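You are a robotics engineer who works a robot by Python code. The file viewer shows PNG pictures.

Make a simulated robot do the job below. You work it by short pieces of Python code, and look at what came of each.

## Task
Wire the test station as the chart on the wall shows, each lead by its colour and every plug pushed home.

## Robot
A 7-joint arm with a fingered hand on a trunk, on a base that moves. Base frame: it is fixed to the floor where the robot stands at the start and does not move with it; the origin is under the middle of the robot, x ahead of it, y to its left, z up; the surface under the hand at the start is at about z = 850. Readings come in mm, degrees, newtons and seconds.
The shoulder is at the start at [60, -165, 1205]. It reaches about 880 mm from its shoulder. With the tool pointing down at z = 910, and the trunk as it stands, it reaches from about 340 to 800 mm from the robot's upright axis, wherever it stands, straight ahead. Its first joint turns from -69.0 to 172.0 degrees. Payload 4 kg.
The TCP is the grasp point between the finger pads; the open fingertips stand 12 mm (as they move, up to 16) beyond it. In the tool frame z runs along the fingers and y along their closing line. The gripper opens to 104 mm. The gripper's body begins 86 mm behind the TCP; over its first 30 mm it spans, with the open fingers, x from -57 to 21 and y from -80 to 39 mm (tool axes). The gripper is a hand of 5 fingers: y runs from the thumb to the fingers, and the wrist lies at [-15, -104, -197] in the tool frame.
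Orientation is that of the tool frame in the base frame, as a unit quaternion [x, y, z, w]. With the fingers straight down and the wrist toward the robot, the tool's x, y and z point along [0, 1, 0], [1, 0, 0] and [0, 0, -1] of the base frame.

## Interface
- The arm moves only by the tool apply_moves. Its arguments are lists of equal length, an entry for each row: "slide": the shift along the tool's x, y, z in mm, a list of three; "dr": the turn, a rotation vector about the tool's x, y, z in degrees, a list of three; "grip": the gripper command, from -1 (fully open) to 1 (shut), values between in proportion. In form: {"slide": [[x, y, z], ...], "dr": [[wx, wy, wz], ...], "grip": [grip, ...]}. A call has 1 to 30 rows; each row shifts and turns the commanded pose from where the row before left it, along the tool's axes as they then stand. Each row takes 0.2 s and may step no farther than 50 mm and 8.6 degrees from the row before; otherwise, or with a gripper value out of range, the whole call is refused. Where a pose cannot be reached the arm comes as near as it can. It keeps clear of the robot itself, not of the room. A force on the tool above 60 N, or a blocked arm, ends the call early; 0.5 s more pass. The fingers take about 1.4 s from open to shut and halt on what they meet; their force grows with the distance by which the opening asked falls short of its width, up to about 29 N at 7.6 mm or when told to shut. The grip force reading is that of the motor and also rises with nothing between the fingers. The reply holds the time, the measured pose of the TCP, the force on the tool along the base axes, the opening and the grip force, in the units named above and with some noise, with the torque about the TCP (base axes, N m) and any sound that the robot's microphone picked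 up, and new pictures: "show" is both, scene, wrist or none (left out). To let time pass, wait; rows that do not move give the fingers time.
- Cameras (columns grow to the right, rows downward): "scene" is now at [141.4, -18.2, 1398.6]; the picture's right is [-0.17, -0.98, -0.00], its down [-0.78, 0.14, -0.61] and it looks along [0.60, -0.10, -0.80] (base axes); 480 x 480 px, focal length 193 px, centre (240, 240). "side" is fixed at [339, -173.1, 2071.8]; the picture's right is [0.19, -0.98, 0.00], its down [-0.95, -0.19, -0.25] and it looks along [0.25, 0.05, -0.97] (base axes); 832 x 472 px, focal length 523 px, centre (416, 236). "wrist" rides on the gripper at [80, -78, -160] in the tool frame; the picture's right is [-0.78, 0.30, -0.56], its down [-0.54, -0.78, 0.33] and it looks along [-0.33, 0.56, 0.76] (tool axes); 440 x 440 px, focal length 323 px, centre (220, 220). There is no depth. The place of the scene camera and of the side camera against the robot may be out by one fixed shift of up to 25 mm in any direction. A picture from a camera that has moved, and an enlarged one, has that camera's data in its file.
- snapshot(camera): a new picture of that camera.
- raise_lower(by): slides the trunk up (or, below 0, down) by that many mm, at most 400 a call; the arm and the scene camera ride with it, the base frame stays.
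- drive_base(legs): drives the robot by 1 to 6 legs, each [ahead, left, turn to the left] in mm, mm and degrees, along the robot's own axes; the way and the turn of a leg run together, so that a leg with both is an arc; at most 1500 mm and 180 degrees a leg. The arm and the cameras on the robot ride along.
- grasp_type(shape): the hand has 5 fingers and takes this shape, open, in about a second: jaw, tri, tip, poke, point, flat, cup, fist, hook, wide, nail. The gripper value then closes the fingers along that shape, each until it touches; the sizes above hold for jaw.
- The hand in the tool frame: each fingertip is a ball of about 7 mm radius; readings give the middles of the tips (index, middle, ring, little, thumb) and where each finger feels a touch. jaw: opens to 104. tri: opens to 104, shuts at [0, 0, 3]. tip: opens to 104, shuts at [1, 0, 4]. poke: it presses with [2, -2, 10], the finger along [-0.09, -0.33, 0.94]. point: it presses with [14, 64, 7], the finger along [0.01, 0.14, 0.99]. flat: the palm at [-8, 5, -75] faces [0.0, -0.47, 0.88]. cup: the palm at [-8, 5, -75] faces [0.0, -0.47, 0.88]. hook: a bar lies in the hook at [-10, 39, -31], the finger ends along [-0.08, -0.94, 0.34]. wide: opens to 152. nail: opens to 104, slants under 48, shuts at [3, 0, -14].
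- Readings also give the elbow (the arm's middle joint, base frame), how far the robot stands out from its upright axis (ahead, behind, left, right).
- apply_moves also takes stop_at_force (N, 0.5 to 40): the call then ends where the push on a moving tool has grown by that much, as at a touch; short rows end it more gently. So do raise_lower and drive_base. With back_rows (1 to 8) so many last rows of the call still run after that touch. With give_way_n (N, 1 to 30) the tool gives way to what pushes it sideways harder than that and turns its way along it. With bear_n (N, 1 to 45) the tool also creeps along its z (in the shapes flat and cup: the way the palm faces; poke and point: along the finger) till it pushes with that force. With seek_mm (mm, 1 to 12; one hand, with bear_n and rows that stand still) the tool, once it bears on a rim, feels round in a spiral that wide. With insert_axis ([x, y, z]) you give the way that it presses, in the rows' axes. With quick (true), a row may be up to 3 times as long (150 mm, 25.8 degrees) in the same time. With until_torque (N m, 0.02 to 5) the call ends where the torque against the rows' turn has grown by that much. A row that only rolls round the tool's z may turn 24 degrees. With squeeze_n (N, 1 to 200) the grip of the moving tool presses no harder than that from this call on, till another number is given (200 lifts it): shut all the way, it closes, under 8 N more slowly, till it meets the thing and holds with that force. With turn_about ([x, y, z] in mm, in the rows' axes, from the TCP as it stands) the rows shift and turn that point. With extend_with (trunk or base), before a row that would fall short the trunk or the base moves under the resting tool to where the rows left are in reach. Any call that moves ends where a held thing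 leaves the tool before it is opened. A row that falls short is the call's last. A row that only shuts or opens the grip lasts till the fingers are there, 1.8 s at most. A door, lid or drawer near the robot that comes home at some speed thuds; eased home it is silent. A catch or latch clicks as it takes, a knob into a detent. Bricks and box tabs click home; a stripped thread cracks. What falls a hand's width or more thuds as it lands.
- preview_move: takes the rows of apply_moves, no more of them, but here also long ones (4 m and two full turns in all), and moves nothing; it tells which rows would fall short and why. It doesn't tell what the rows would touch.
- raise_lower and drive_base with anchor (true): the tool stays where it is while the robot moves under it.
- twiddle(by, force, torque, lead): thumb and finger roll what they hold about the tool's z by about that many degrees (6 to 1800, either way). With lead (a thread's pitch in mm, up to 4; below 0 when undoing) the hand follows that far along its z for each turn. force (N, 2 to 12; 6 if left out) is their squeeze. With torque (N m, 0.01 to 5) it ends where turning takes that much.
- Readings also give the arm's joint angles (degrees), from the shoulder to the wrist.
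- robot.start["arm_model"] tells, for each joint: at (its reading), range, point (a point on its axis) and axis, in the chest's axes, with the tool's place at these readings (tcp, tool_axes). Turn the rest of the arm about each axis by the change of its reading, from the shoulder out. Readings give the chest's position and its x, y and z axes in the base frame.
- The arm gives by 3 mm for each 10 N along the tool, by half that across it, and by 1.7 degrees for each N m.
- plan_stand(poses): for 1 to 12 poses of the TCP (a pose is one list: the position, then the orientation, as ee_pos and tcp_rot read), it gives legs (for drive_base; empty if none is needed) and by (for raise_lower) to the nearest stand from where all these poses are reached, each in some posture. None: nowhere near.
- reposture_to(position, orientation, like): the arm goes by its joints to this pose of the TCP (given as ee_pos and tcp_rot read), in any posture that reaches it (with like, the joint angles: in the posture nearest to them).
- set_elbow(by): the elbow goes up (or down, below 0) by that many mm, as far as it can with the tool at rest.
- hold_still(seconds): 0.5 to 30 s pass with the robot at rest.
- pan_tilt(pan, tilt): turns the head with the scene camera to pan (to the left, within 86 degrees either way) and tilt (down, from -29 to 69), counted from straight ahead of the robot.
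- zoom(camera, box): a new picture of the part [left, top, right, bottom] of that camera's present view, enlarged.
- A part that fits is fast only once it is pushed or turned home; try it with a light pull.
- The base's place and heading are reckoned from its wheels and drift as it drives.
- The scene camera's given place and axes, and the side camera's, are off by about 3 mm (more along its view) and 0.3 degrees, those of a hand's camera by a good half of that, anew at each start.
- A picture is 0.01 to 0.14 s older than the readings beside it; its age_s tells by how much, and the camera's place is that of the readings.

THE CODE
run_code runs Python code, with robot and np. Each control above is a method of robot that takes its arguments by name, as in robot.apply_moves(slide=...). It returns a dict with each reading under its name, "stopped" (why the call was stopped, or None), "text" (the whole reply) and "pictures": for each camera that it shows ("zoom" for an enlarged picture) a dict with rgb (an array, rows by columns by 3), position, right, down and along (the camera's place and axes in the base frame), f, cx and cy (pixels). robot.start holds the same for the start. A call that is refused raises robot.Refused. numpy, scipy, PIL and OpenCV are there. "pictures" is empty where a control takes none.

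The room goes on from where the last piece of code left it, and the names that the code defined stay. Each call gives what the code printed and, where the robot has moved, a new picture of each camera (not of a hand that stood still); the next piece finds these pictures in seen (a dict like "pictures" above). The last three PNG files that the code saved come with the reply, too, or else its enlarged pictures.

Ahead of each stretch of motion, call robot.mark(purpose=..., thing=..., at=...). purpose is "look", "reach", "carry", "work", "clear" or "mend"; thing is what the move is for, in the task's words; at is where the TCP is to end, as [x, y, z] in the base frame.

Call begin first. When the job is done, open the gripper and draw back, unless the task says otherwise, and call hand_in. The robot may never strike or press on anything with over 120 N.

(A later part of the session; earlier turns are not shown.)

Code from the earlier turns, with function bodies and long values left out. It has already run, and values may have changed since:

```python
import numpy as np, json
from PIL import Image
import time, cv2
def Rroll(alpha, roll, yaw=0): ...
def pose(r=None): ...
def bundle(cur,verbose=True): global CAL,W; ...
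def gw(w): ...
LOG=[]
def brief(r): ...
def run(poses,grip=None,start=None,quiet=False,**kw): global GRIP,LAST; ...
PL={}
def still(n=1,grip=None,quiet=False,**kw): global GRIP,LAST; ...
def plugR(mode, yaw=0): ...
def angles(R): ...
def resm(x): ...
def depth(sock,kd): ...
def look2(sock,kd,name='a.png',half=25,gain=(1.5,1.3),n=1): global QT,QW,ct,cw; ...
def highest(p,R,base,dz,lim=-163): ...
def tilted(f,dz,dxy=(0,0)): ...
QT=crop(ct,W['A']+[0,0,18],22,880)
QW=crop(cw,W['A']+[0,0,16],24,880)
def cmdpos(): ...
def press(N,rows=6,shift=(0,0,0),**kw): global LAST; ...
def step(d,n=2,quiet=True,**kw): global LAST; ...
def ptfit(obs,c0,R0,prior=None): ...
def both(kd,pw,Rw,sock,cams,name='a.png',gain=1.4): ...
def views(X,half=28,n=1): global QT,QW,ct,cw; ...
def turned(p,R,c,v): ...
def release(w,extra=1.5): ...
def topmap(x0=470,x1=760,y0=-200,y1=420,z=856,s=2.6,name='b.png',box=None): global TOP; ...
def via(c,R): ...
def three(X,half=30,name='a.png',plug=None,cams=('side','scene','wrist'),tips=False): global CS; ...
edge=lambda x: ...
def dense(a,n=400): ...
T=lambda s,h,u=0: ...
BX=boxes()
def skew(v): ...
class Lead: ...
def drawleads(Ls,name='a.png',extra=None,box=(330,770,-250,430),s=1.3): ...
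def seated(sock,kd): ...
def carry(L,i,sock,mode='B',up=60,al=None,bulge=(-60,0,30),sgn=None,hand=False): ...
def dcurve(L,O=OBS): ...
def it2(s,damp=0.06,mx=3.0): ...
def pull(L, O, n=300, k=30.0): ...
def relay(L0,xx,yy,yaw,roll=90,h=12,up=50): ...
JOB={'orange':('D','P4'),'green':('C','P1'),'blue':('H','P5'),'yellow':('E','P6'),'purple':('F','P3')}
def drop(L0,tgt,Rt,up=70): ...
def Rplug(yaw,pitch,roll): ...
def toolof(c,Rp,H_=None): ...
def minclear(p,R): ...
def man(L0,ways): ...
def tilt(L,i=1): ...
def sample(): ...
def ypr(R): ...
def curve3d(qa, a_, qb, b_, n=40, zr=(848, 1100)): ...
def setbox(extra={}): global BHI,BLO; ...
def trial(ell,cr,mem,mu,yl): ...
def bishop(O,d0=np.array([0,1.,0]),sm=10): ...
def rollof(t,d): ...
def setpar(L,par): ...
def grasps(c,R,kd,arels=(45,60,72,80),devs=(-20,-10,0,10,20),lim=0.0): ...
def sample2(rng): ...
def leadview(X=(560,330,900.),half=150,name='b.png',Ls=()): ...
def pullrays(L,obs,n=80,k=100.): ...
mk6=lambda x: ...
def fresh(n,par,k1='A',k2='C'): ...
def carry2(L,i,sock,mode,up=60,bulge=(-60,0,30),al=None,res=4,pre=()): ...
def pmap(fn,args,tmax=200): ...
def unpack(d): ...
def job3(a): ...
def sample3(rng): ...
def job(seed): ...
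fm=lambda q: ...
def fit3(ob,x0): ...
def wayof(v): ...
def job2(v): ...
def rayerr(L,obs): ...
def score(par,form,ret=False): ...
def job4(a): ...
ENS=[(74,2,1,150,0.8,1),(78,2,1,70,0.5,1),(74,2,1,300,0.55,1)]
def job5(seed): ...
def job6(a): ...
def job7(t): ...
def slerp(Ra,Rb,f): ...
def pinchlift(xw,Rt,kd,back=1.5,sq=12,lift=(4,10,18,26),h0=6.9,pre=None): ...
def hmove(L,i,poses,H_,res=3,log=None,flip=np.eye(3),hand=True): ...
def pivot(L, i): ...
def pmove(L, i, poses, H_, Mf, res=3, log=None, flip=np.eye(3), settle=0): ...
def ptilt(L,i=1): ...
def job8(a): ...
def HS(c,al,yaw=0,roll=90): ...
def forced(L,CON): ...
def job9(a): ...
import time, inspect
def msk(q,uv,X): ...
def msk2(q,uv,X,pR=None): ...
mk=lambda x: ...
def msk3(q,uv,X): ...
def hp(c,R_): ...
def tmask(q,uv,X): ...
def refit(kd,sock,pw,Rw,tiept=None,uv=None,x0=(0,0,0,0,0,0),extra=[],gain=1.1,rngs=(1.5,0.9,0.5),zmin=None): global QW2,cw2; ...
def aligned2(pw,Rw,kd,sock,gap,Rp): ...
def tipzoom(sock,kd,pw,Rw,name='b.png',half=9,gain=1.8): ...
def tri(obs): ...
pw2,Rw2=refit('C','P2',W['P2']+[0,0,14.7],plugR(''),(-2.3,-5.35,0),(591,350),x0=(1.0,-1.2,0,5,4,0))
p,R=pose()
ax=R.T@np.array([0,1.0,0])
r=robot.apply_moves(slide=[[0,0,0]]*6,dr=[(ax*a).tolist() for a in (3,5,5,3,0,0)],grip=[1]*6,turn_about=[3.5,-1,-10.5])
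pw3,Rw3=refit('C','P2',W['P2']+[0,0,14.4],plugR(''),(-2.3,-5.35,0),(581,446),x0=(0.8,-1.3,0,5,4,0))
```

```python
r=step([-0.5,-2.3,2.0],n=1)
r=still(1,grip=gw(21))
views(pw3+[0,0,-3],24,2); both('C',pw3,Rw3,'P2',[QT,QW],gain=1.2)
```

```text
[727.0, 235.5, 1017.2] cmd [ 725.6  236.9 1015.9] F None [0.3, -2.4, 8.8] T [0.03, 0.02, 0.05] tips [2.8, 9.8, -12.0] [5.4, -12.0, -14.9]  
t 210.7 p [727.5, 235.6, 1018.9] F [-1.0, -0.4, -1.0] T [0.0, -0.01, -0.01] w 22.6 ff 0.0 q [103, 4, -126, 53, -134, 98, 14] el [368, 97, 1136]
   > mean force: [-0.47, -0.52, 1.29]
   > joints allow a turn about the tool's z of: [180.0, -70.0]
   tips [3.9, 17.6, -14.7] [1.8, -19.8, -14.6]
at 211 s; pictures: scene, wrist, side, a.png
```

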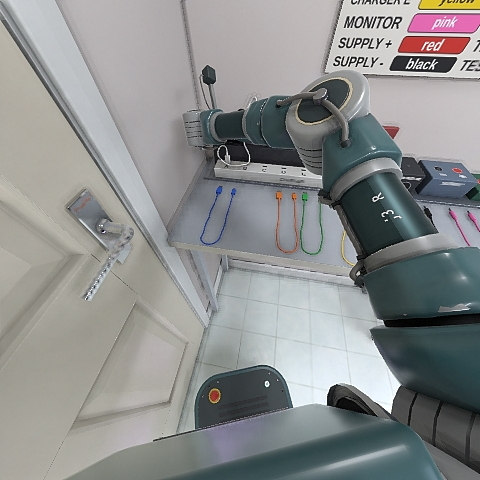

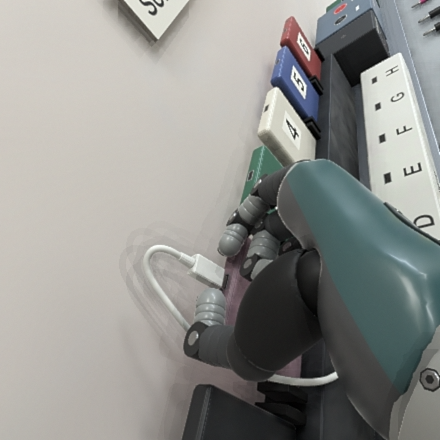

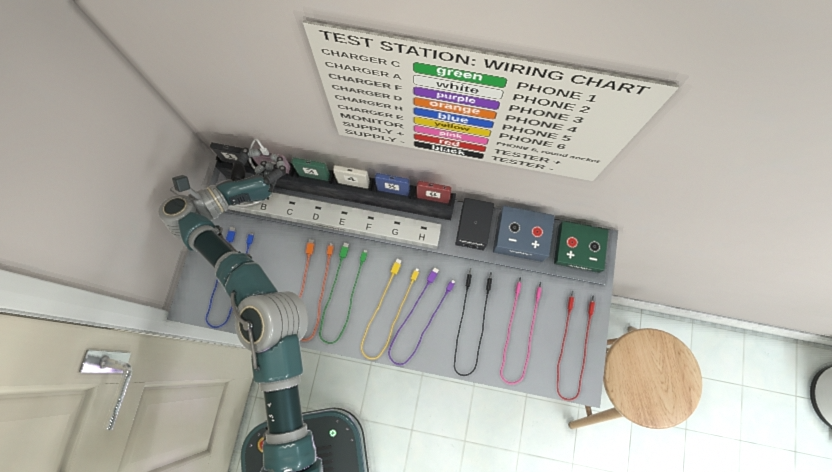

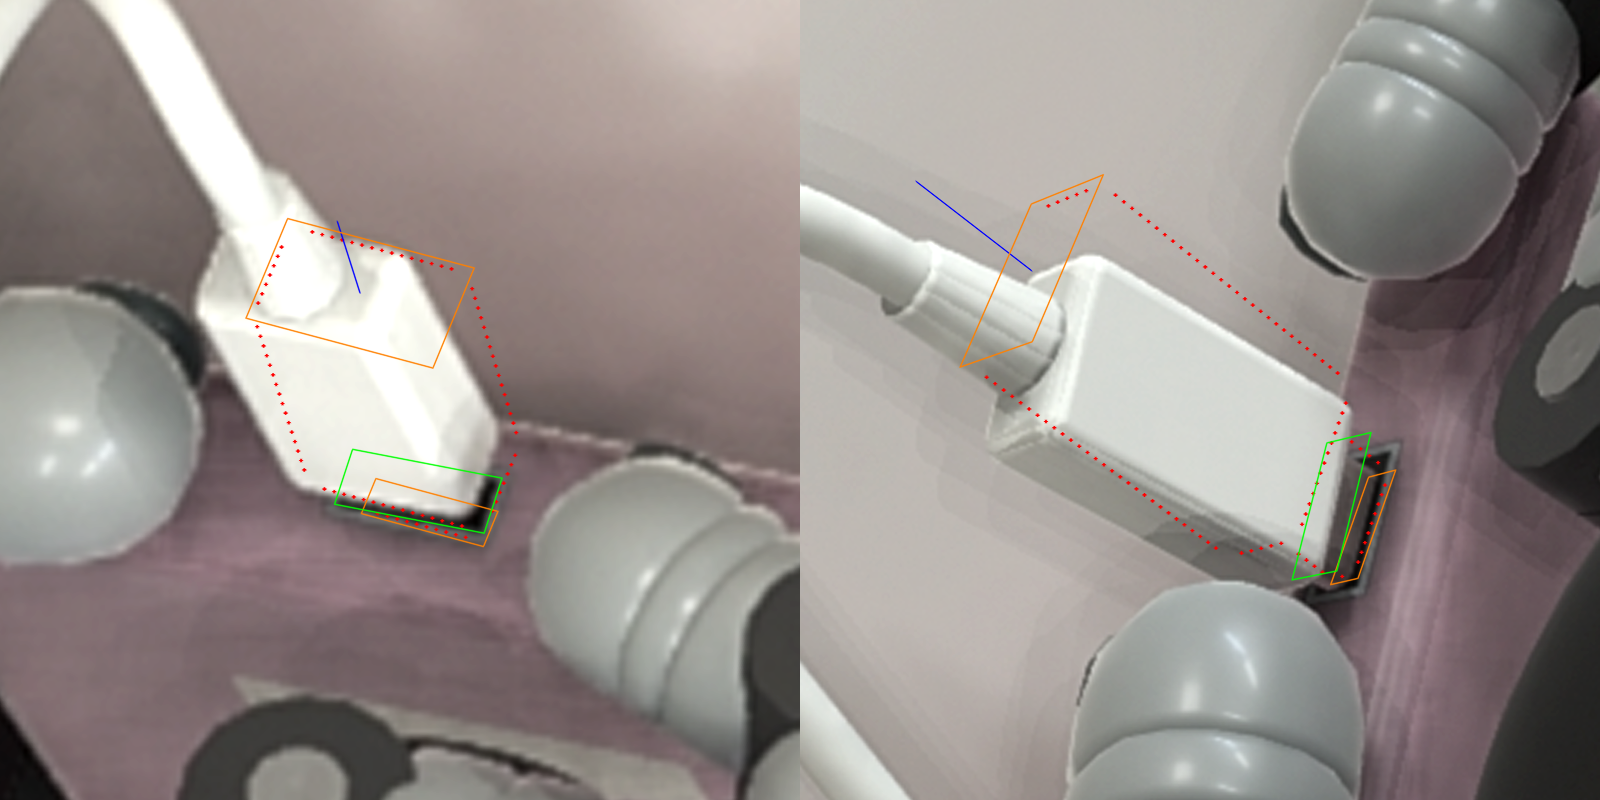

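```python
pw3,Rw3=refit('C','P2',W['P2']+[0,0,14.4],plugR(''),(-2.3,-5.35,0),(602,443),x0=(0.5,0.8,0,-3,2,0))
print(angles(pose()[1]) if 1 else '')
```

```text
tie [ 0.92 -0.64  1.47]
x [ 1.53  1.24  0.22 -3.65  5.34 -0.93] fit 0.94 tip-sock [-0.08  0.15 -2.47] tilt [-3.65  5.34 -0.93] in tool [ 9.95 -3.7  -9.35]
(np.float64(12.31387119084814), np.float64(91.11620981640615), np.float64(-4.770204009361814))
at 211 s; pictures: a.png
```

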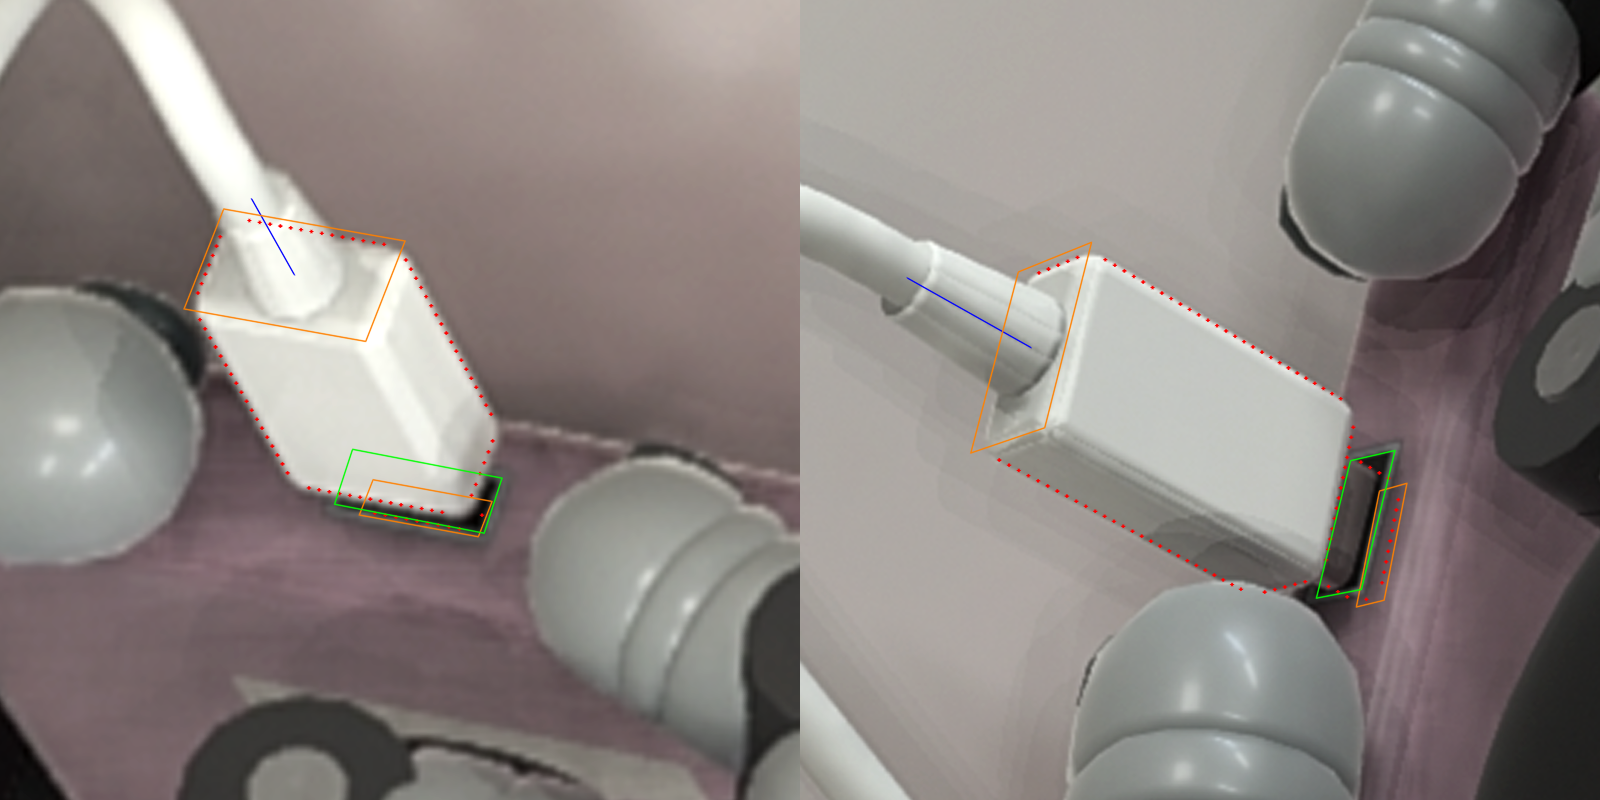

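```python
Rn=Rroll(12,90,-2.5); PB=np.array([3.1,-2,-13.8])
c=pw3-Rw3[:,0]*6.5; g=(c-Rn@PB,Rn); p,R=pose(); pc=cmdpos(); print(p,pc,g[0])
st=(p+pc)/2
r=run([(st+[0,0.8,5],R),(st+(g[0]-st)*[0.4,0.8,0.85],slerp(R,Rn,0.6)),g],start=(st,R)); 
p,R=pose(); print('plug in tool',R.T@(c-p))
views(pw3+[0,0,0],24,1); both('C',pw3,Rw3,'P2',[QT,QW],gain=1.1)
```

```text
[ 727.5  235.6 1018.9] [ 725.59  236.68 1015.55] [ 734.18  237.52 1031.24]
t 211.9 p [733.5, 238.4, 1029.5] F [0.1, 0.3, 0.1] T [0.0, 0.01, -0.01] w 21.7 ff 0.1 q [104, 5, -126, 54, -135, 96, 12] el [370, 93, 1147]
   > joints allow a turn about the tool's z of: [190.0, -60.0]
   tips [3.9, 17.6, -14.7] [2.3, -18.9, -14.8]
   err [-0.68  0.88 -1.74] [-0.41  0.03  0.1 ]
plug in tool [  4.96  -1.12 -13.46]
at 212 s; pictures: scene, wrist, side, a.png
```

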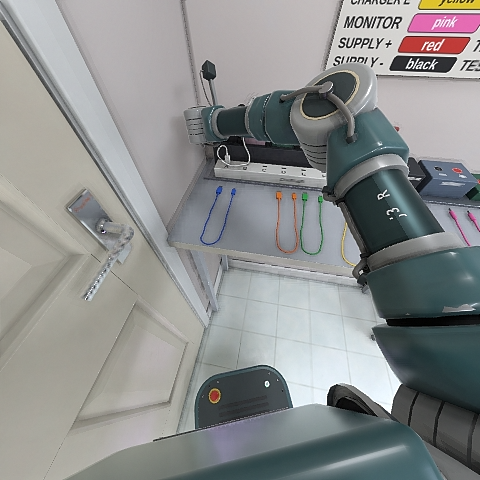

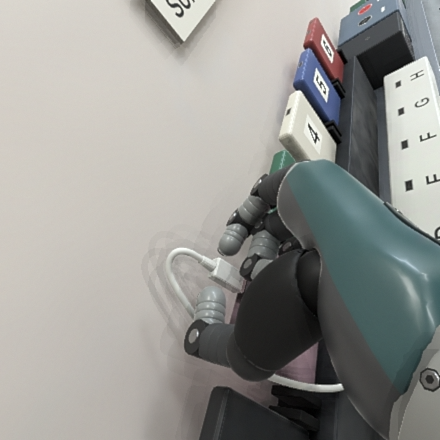

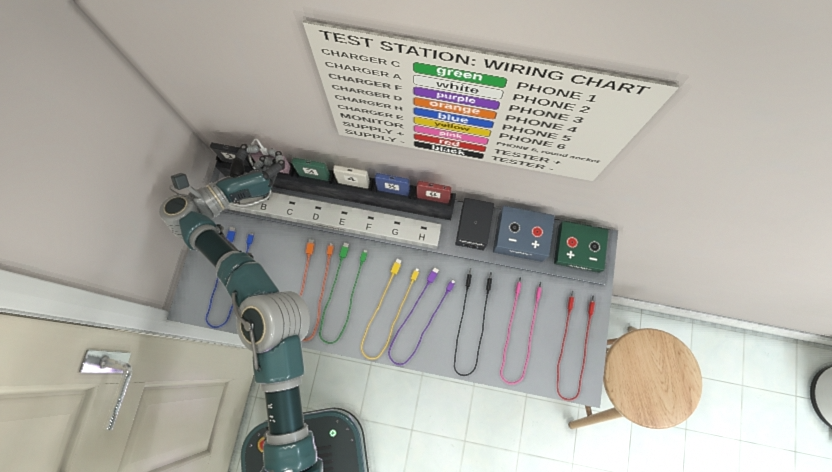

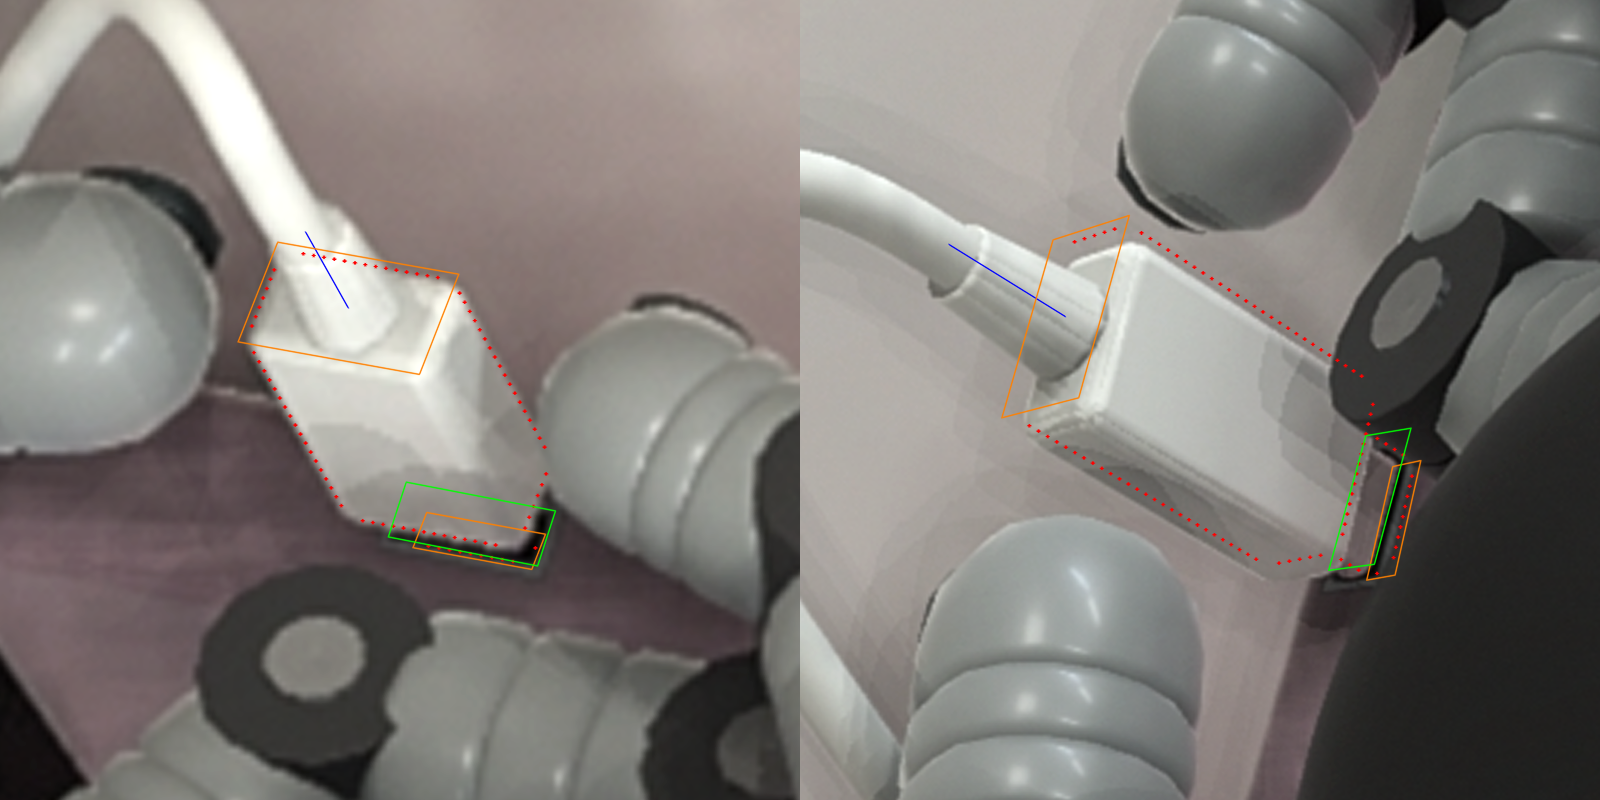

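```python
p,R=pose(); r=run([(p+[0.2,-0.6,1.6],R)],quiet=True); r=still(1,grip=1,squeeze_n=24)
r=step([-2.0,-1.2,-1.0],n=1)
p,R=pose()
views(pw3+[0,0,0],24,1); both('C',W['P2']+[0,0,14.7],plugR(''),'P2',[QT,QW],gain=1.1)
```

```text
t 214.6 p [734.1, 238.5, 1032.4] F [0.4, -0.7, 0.6] T [0.0, 0.01, 0.01] w 6.3 ff 23.8 q [104, 5, -126, 54, -135, 96, 12] el [370, 93, 1144]
   > mean force: [0.12, 0.01, 0.13]
   > touch: [[2.8, 5.1, -13.9], -, -, -, [2.3, -7.2, -16.8]]
   > joints allow a turn about the tool's z of: [190.0, -60.0]
   tips [4.1, 9.1, -13.9] [1.5, -11.6, -15.6]
[731.1, 236.9, 1030.8] cmd [ 731.6  236.5 1030.8] F None [0.7, 1.2, 2.1] T [0.03, 0.02, 0.0] tips [4.1, 9.1, -13.9] [3.0, -12.3, -15.9]
at 215 s; pictures: scene, wrist, side, a.png
```

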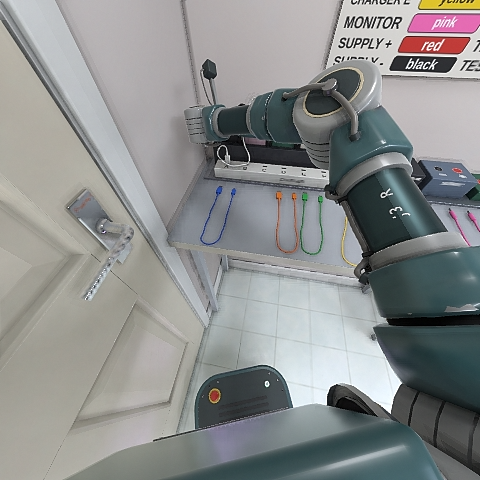

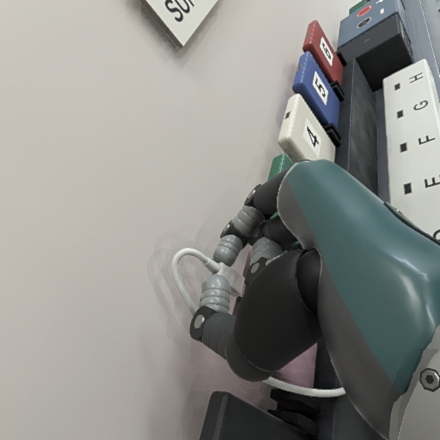

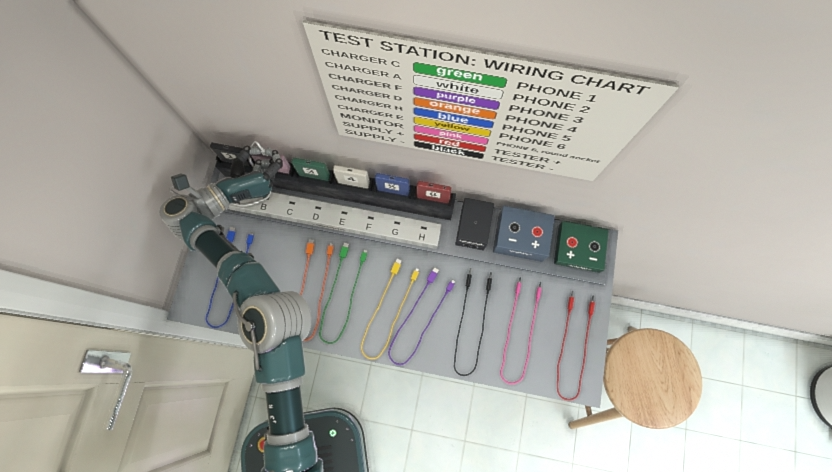

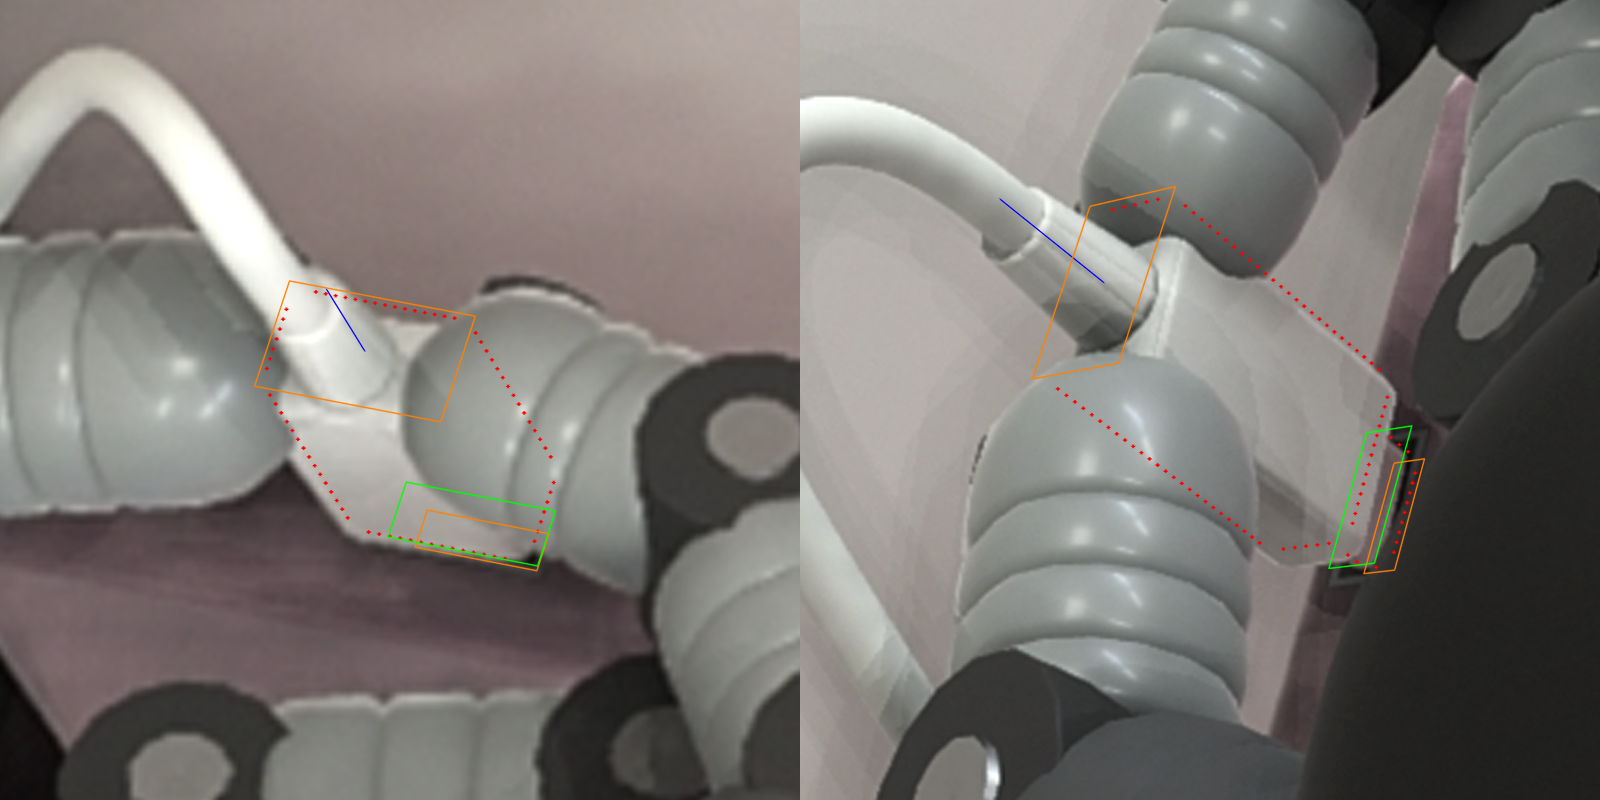

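```python
r=press(17,rows=7,shift=(0.3,1.0,0)); print(r.get('heard'),cmdpos())
views(W['P2']+[0,0,10],24,2); both('C',W['P2']+[0,0,11.0],plugR(''),'P2',[QT,QW],gain=1.2)
```

```text
t 217.1 p [731.5, 235.3, 1024.0] F [0.8, -1.1, 16.0] T [0.02, 0.21, -0.01] w 6.3 ff 23.8 q [104, 5, -126, 54, -135, 96, 13] el [368, 94, 1141]
   > mean force: [0.3, -1.33, 11.76]
   > touch: [[2.5, 5.1, -14.8], -, -, -, [4.6, -7.4, -16.6]]
   > joints allow a turn about the tool's z of: [190.0, -60.0]
   > heard: snap
   tips [4.1, 9.1, -13.9] [5.3, -12.1, -16.6]
snap [ 732.1   237.35 1016.15]
at 217 s; pictures: scene, wrist, side, a.png
```

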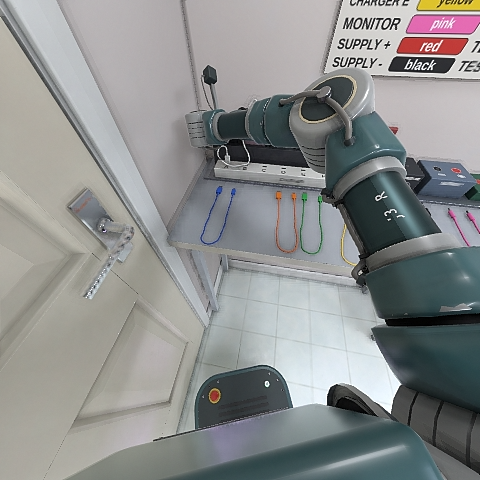

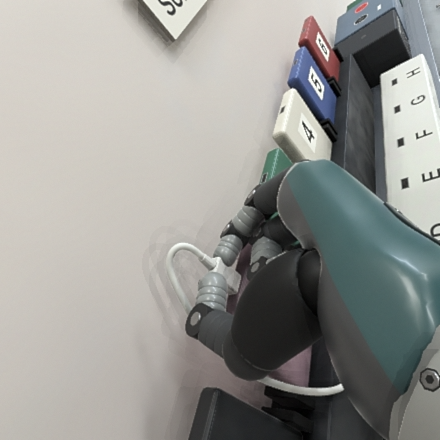

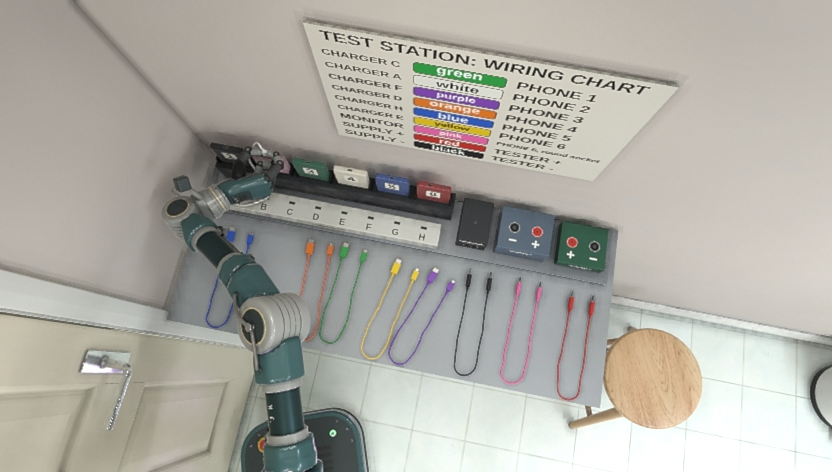

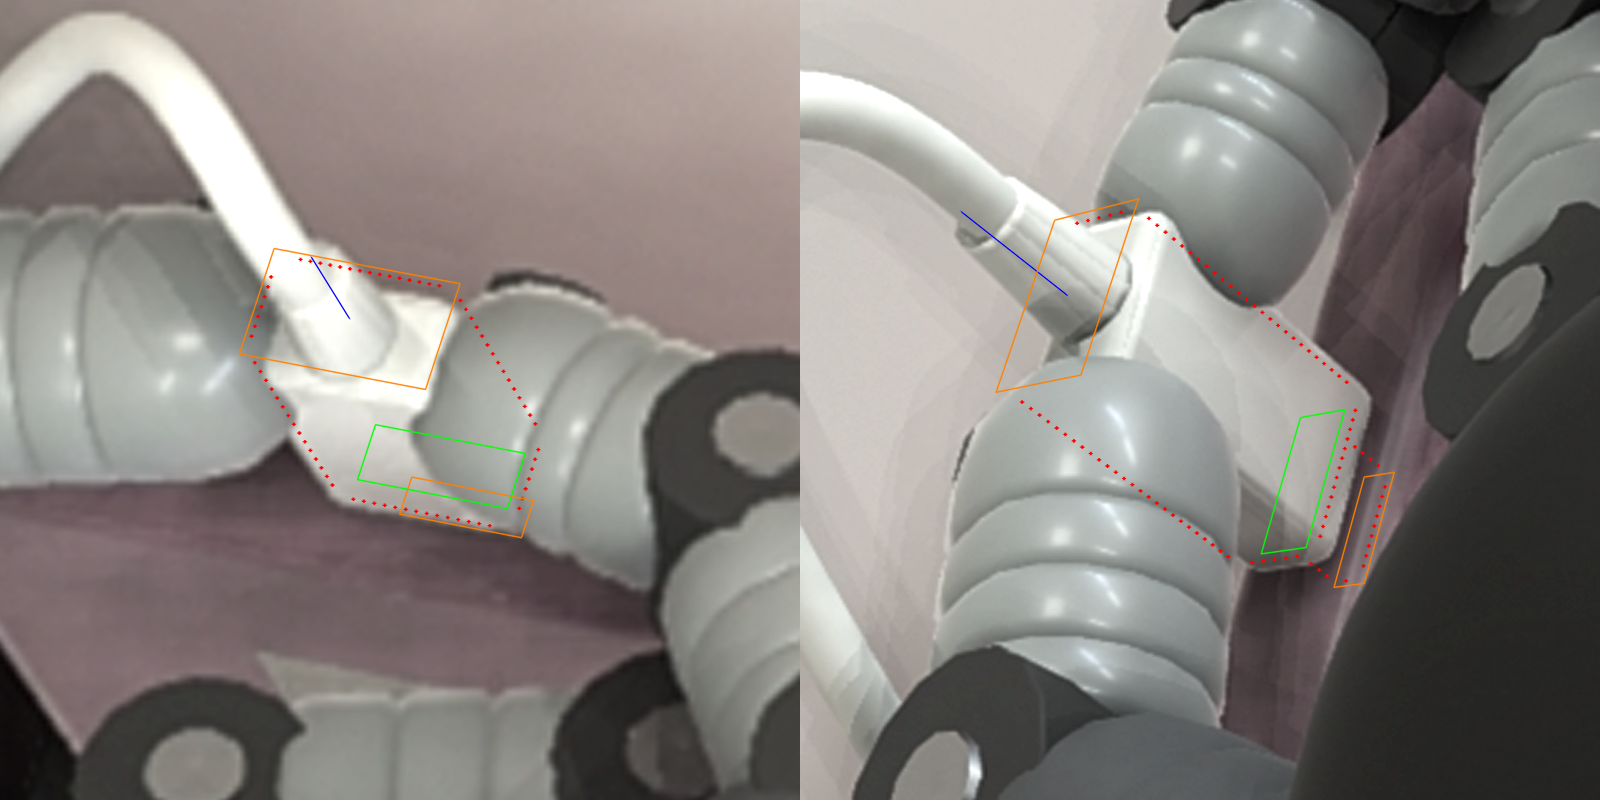

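```python
robot.mark(purpose='clear',thing='white lead, small plug',at=(pose()[0]+[0,0,3]).tolist())
p,R=pose(); pc=cmdpos(); d=np.array([731.4,236.3,1026.0])-pc
r=run([(pc+d*f,R) for f in (0.45,0.85,1)],start=(pc,R),quiet=True); print('unloaded',r['ft_force'],r.get('heard',''))
r=still(1,grip=gw(26))
views(W['P2']+[0,0,10],24,2); both('C',W['P2']+[0,0,11.0],plugR(''),'P2',[QT,QW],gain=1.2)
```

```text
unloaded [0.7, 0.0, 4.2] 
t 219.1 p [731.6, 237.8, 1025.1] F [-0.9, -0.2, 0.9] T [0.01, 0.04, -0.01] w 27.0 ff 0.0 q [104, 5, -126, 55, -135, 97, 13] el [370, 94, 1144]
   > mean force: [0.5, -0.05, 1.45]
   > joints allow a turn about the tool's z of: [190.0, -60.0]
   tips [1.7, 20.8, -14.0] [1.9, -21.4, -14.6]
at 219 s; pictures: scene, wrist, side, a.png
```

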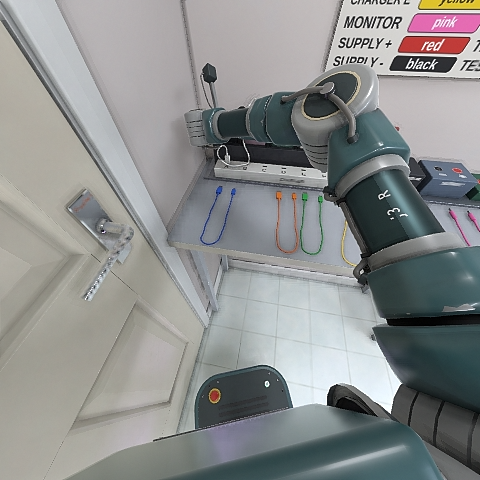

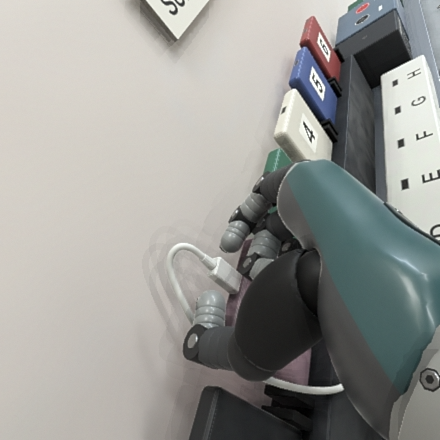

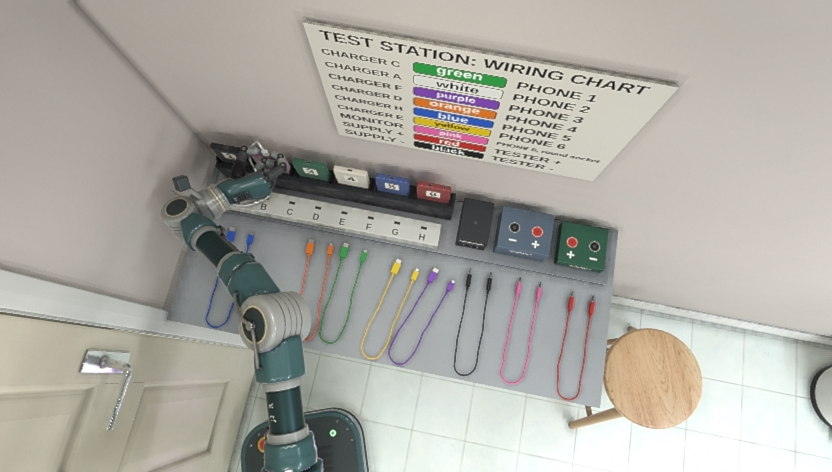

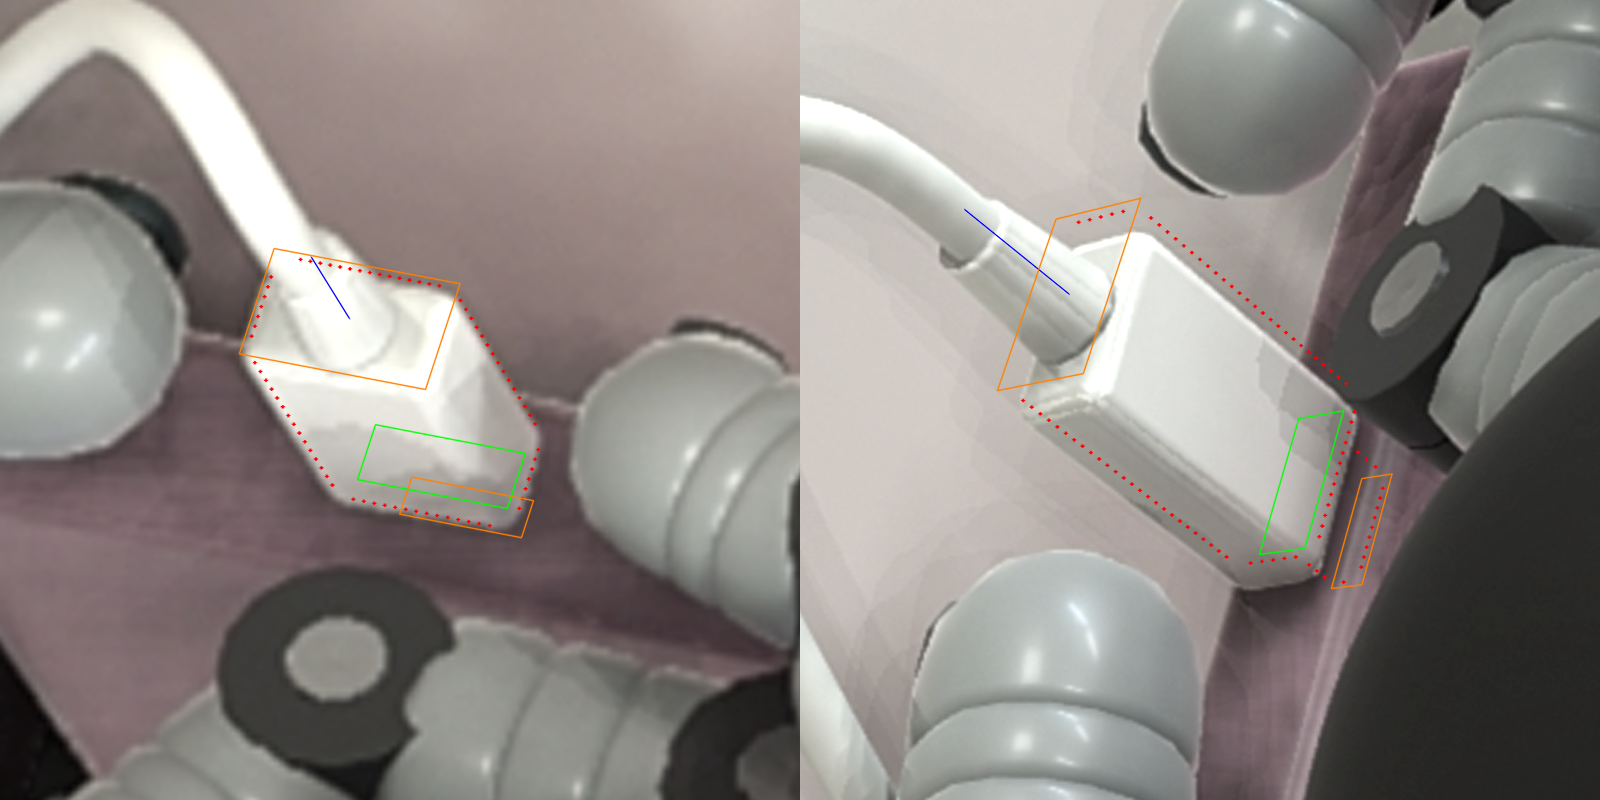

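```python
import os; print(os.cpu_count(), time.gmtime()[3:6])
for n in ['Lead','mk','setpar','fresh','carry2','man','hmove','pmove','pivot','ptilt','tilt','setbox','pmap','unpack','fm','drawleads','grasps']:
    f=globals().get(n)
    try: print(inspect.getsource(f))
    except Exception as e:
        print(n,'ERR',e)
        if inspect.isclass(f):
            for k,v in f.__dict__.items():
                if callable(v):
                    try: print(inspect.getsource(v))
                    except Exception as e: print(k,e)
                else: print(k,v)
print(JOB); print(BX); print(ENS); print(PL)
```

```text
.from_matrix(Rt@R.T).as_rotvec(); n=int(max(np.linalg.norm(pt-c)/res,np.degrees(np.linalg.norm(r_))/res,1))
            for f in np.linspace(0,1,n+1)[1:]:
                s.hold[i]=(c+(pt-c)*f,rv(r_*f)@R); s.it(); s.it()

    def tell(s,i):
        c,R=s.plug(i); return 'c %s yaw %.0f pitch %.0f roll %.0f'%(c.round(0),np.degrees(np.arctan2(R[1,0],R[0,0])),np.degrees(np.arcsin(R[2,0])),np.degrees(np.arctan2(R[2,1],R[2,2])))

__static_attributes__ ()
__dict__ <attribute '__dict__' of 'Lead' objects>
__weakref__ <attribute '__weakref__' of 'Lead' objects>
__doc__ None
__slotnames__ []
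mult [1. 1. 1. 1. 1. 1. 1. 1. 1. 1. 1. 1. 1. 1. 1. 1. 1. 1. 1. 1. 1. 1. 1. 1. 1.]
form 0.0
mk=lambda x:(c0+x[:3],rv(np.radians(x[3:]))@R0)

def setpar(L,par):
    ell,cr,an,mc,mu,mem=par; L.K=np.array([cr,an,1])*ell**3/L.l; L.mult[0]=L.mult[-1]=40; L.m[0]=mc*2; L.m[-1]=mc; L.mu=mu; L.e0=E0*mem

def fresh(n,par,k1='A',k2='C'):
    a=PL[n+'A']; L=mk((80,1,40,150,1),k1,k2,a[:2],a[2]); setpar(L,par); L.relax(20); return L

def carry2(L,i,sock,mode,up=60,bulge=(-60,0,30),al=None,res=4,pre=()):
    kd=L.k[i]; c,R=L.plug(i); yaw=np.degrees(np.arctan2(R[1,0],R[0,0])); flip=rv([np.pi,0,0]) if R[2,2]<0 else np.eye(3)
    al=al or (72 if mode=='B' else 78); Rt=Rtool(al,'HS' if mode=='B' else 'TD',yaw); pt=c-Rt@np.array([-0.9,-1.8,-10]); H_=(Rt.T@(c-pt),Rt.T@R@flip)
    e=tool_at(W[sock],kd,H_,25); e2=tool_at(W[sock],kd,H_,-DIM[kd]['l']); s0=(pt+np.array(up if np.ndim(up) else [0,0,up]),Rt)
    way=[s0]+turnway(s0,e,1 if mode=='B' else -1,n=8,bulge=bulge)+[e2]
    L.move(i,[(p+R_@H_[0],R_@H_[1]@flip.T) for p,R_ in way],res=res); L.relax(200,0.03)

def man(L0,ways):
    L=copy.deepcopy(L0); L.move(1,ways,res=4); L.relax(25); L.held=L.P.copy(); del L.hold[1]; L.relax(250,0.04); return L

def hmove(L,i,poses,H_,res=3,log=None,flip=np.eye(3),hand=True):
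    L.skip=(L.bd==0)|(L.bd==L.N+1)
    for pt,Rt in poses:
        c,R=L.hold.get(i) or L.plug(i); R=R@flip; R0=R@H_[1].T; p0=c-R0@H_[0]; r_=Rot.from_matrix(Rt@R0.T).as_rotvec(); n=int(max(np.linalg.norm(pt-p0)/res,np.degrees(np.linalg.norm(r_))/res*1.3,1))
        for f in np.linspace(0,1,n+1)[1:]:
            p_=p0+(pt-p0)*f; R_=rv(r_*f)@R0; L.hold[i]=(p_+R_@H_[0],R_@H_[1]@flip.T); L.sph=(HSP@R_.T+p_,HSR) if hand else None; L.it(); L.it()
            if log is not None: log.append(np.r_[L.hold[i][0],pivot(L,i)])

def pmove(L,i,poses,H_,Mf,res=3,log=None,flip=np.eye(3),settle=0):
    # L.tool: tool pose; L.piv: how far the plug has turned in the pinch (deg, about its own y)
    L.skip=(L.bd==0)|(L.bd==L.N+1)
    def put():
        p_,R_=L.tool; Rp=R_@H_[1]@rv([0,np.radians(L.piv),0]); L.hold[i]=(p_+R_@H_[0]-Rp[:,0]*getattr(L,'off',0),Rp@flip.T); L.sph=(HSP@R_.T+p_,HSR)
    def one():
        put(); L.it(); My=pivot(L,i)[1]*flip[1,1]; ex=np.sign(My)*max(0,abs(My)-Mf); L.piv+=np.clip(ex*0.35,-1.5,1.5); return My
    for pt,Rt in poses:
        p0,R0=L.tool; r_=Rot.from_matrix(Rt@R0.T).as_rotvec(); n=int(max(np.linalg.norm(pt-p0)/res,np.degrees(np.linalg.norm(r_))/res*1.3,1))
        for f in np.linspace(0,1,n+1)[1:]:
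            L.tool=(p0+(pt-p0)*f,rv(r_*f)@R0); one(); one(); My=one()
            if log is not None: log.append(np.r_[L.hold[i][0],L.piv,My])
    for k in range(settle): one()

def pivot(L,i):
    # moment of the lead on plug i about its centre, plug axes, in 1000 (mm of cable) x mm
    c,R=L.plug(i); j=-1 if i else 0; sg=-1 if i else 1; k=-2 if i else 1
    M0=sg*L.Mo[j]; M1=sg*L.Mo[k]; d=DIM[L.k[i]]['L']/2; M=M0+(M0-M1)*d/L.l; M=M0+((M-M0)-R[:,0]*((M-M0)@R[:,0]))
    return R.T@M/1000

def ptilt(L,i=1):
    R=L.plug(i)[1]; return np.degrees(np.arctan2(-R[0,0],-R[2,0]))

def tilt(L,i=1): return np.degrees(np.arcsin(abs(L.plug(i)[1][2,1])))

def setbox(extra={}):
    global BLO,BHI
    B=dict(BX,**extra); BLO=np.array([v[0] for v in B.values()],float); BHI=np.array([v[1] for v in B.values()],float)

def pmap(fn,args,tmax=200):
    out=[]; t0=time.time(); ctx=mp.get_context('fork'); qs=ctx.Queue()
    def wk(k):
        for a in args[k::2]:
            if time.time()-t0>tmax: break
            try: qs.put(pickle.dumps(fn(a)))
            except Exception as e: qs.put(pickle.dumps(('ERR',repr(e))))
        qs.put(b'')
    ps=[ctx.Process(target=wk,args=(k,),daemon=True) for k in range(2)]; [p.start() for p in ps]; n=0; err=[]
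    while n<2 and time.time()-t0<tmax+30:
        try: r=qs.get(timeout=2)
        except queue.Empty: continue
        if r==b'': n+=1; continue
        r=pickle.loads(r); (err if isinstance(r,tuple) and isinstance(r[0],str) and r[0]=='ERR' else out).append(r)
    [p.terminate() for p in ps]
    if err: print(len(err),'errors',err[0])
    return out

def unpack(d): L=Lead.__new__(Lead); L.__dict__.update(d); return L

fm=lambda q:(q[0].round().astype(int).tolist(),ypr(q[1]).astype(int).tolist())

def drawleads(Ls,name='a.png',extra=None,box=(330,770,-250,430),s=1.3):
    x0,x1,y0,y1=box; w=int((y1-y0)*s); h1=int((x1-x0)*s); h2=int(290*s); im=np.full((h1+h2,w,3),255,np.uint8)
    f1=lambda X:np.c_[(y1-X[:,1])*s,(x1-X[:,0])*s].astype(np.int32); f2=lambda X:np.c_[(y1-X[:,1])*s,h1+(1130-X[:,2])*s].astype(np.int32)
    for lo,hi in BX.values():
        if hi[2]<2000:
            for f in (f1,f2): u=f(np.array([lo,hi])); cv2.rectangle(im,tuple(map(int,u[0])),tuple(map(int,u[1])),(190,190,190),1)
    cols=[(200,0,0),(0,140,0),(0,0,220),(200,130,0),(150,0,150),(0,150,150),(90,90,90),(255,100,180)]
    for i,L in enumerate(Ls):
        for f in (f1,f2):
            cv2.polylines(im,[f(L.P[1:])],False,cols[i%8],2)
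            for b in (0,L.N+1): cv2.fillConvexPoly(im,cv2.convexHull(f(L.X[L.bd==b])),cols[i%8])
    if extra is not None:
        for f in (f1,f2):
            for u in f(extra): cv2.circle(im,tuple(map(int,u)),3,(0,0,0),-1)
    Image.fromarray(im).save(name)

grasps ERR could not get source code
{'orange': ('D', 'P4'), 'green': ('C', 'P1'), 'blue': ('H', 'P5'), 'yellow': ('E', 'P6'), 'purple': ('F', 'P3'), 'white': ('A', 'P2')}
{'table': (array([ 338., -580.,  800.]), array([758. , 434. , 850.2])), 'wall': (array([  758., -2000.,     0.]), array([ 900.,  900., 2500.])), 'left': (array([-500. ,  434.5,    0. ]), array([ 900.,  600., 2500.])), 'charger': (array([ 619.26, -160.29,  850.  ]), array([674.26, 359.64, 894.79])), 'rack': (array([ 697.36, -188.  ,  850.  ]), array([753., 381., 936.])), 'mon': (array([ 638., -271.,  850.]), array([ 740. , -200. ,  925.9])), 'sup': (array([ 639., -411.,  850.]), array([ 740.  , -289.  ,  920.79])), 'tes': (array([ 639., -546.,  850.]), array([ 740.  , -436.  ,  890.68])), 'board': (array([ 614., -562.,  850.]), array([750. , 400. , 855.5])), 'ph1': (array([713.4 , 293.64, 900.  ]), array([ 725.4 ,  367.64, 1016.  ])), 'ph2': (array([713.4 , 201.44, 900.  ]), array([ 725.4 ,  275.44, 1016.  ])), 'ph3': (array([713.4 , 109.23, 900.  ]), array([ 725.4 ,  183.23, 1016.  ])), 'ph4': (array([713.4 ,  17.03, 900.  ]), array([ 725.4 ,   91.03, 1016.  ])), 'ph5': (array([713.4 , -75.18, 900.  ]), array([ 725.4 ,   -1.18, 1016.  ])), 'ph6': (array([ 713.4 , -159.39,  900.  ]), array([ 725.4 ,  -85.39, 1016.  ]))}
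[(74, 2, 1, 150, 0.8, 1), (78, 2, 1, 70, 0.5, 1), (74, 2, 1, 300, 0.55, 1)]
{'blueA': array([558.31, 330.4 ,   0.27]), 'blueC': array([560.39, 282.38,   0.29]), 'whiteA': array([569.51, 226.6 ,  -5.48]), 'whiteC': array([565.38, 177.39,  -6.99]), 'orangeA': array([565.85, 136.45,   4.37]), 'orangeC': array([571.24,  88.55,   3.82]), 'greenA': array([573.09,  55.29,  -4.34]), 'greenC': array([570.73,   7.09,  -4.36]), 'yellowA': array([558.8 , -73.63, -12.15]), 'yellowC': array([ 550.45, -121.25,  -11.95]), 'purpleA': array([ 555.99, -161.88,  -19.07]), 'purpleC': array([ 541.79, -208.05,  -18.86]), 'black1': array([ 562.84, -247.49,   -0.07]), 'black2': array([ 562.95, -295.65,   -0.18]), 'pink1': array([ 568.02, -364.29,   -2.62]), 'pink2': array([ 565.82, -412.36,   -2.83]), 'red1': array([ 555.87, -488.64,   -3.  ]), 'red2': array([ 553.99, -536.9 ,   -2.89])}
at 219 s; pictures: none, as the robot has not moved
```

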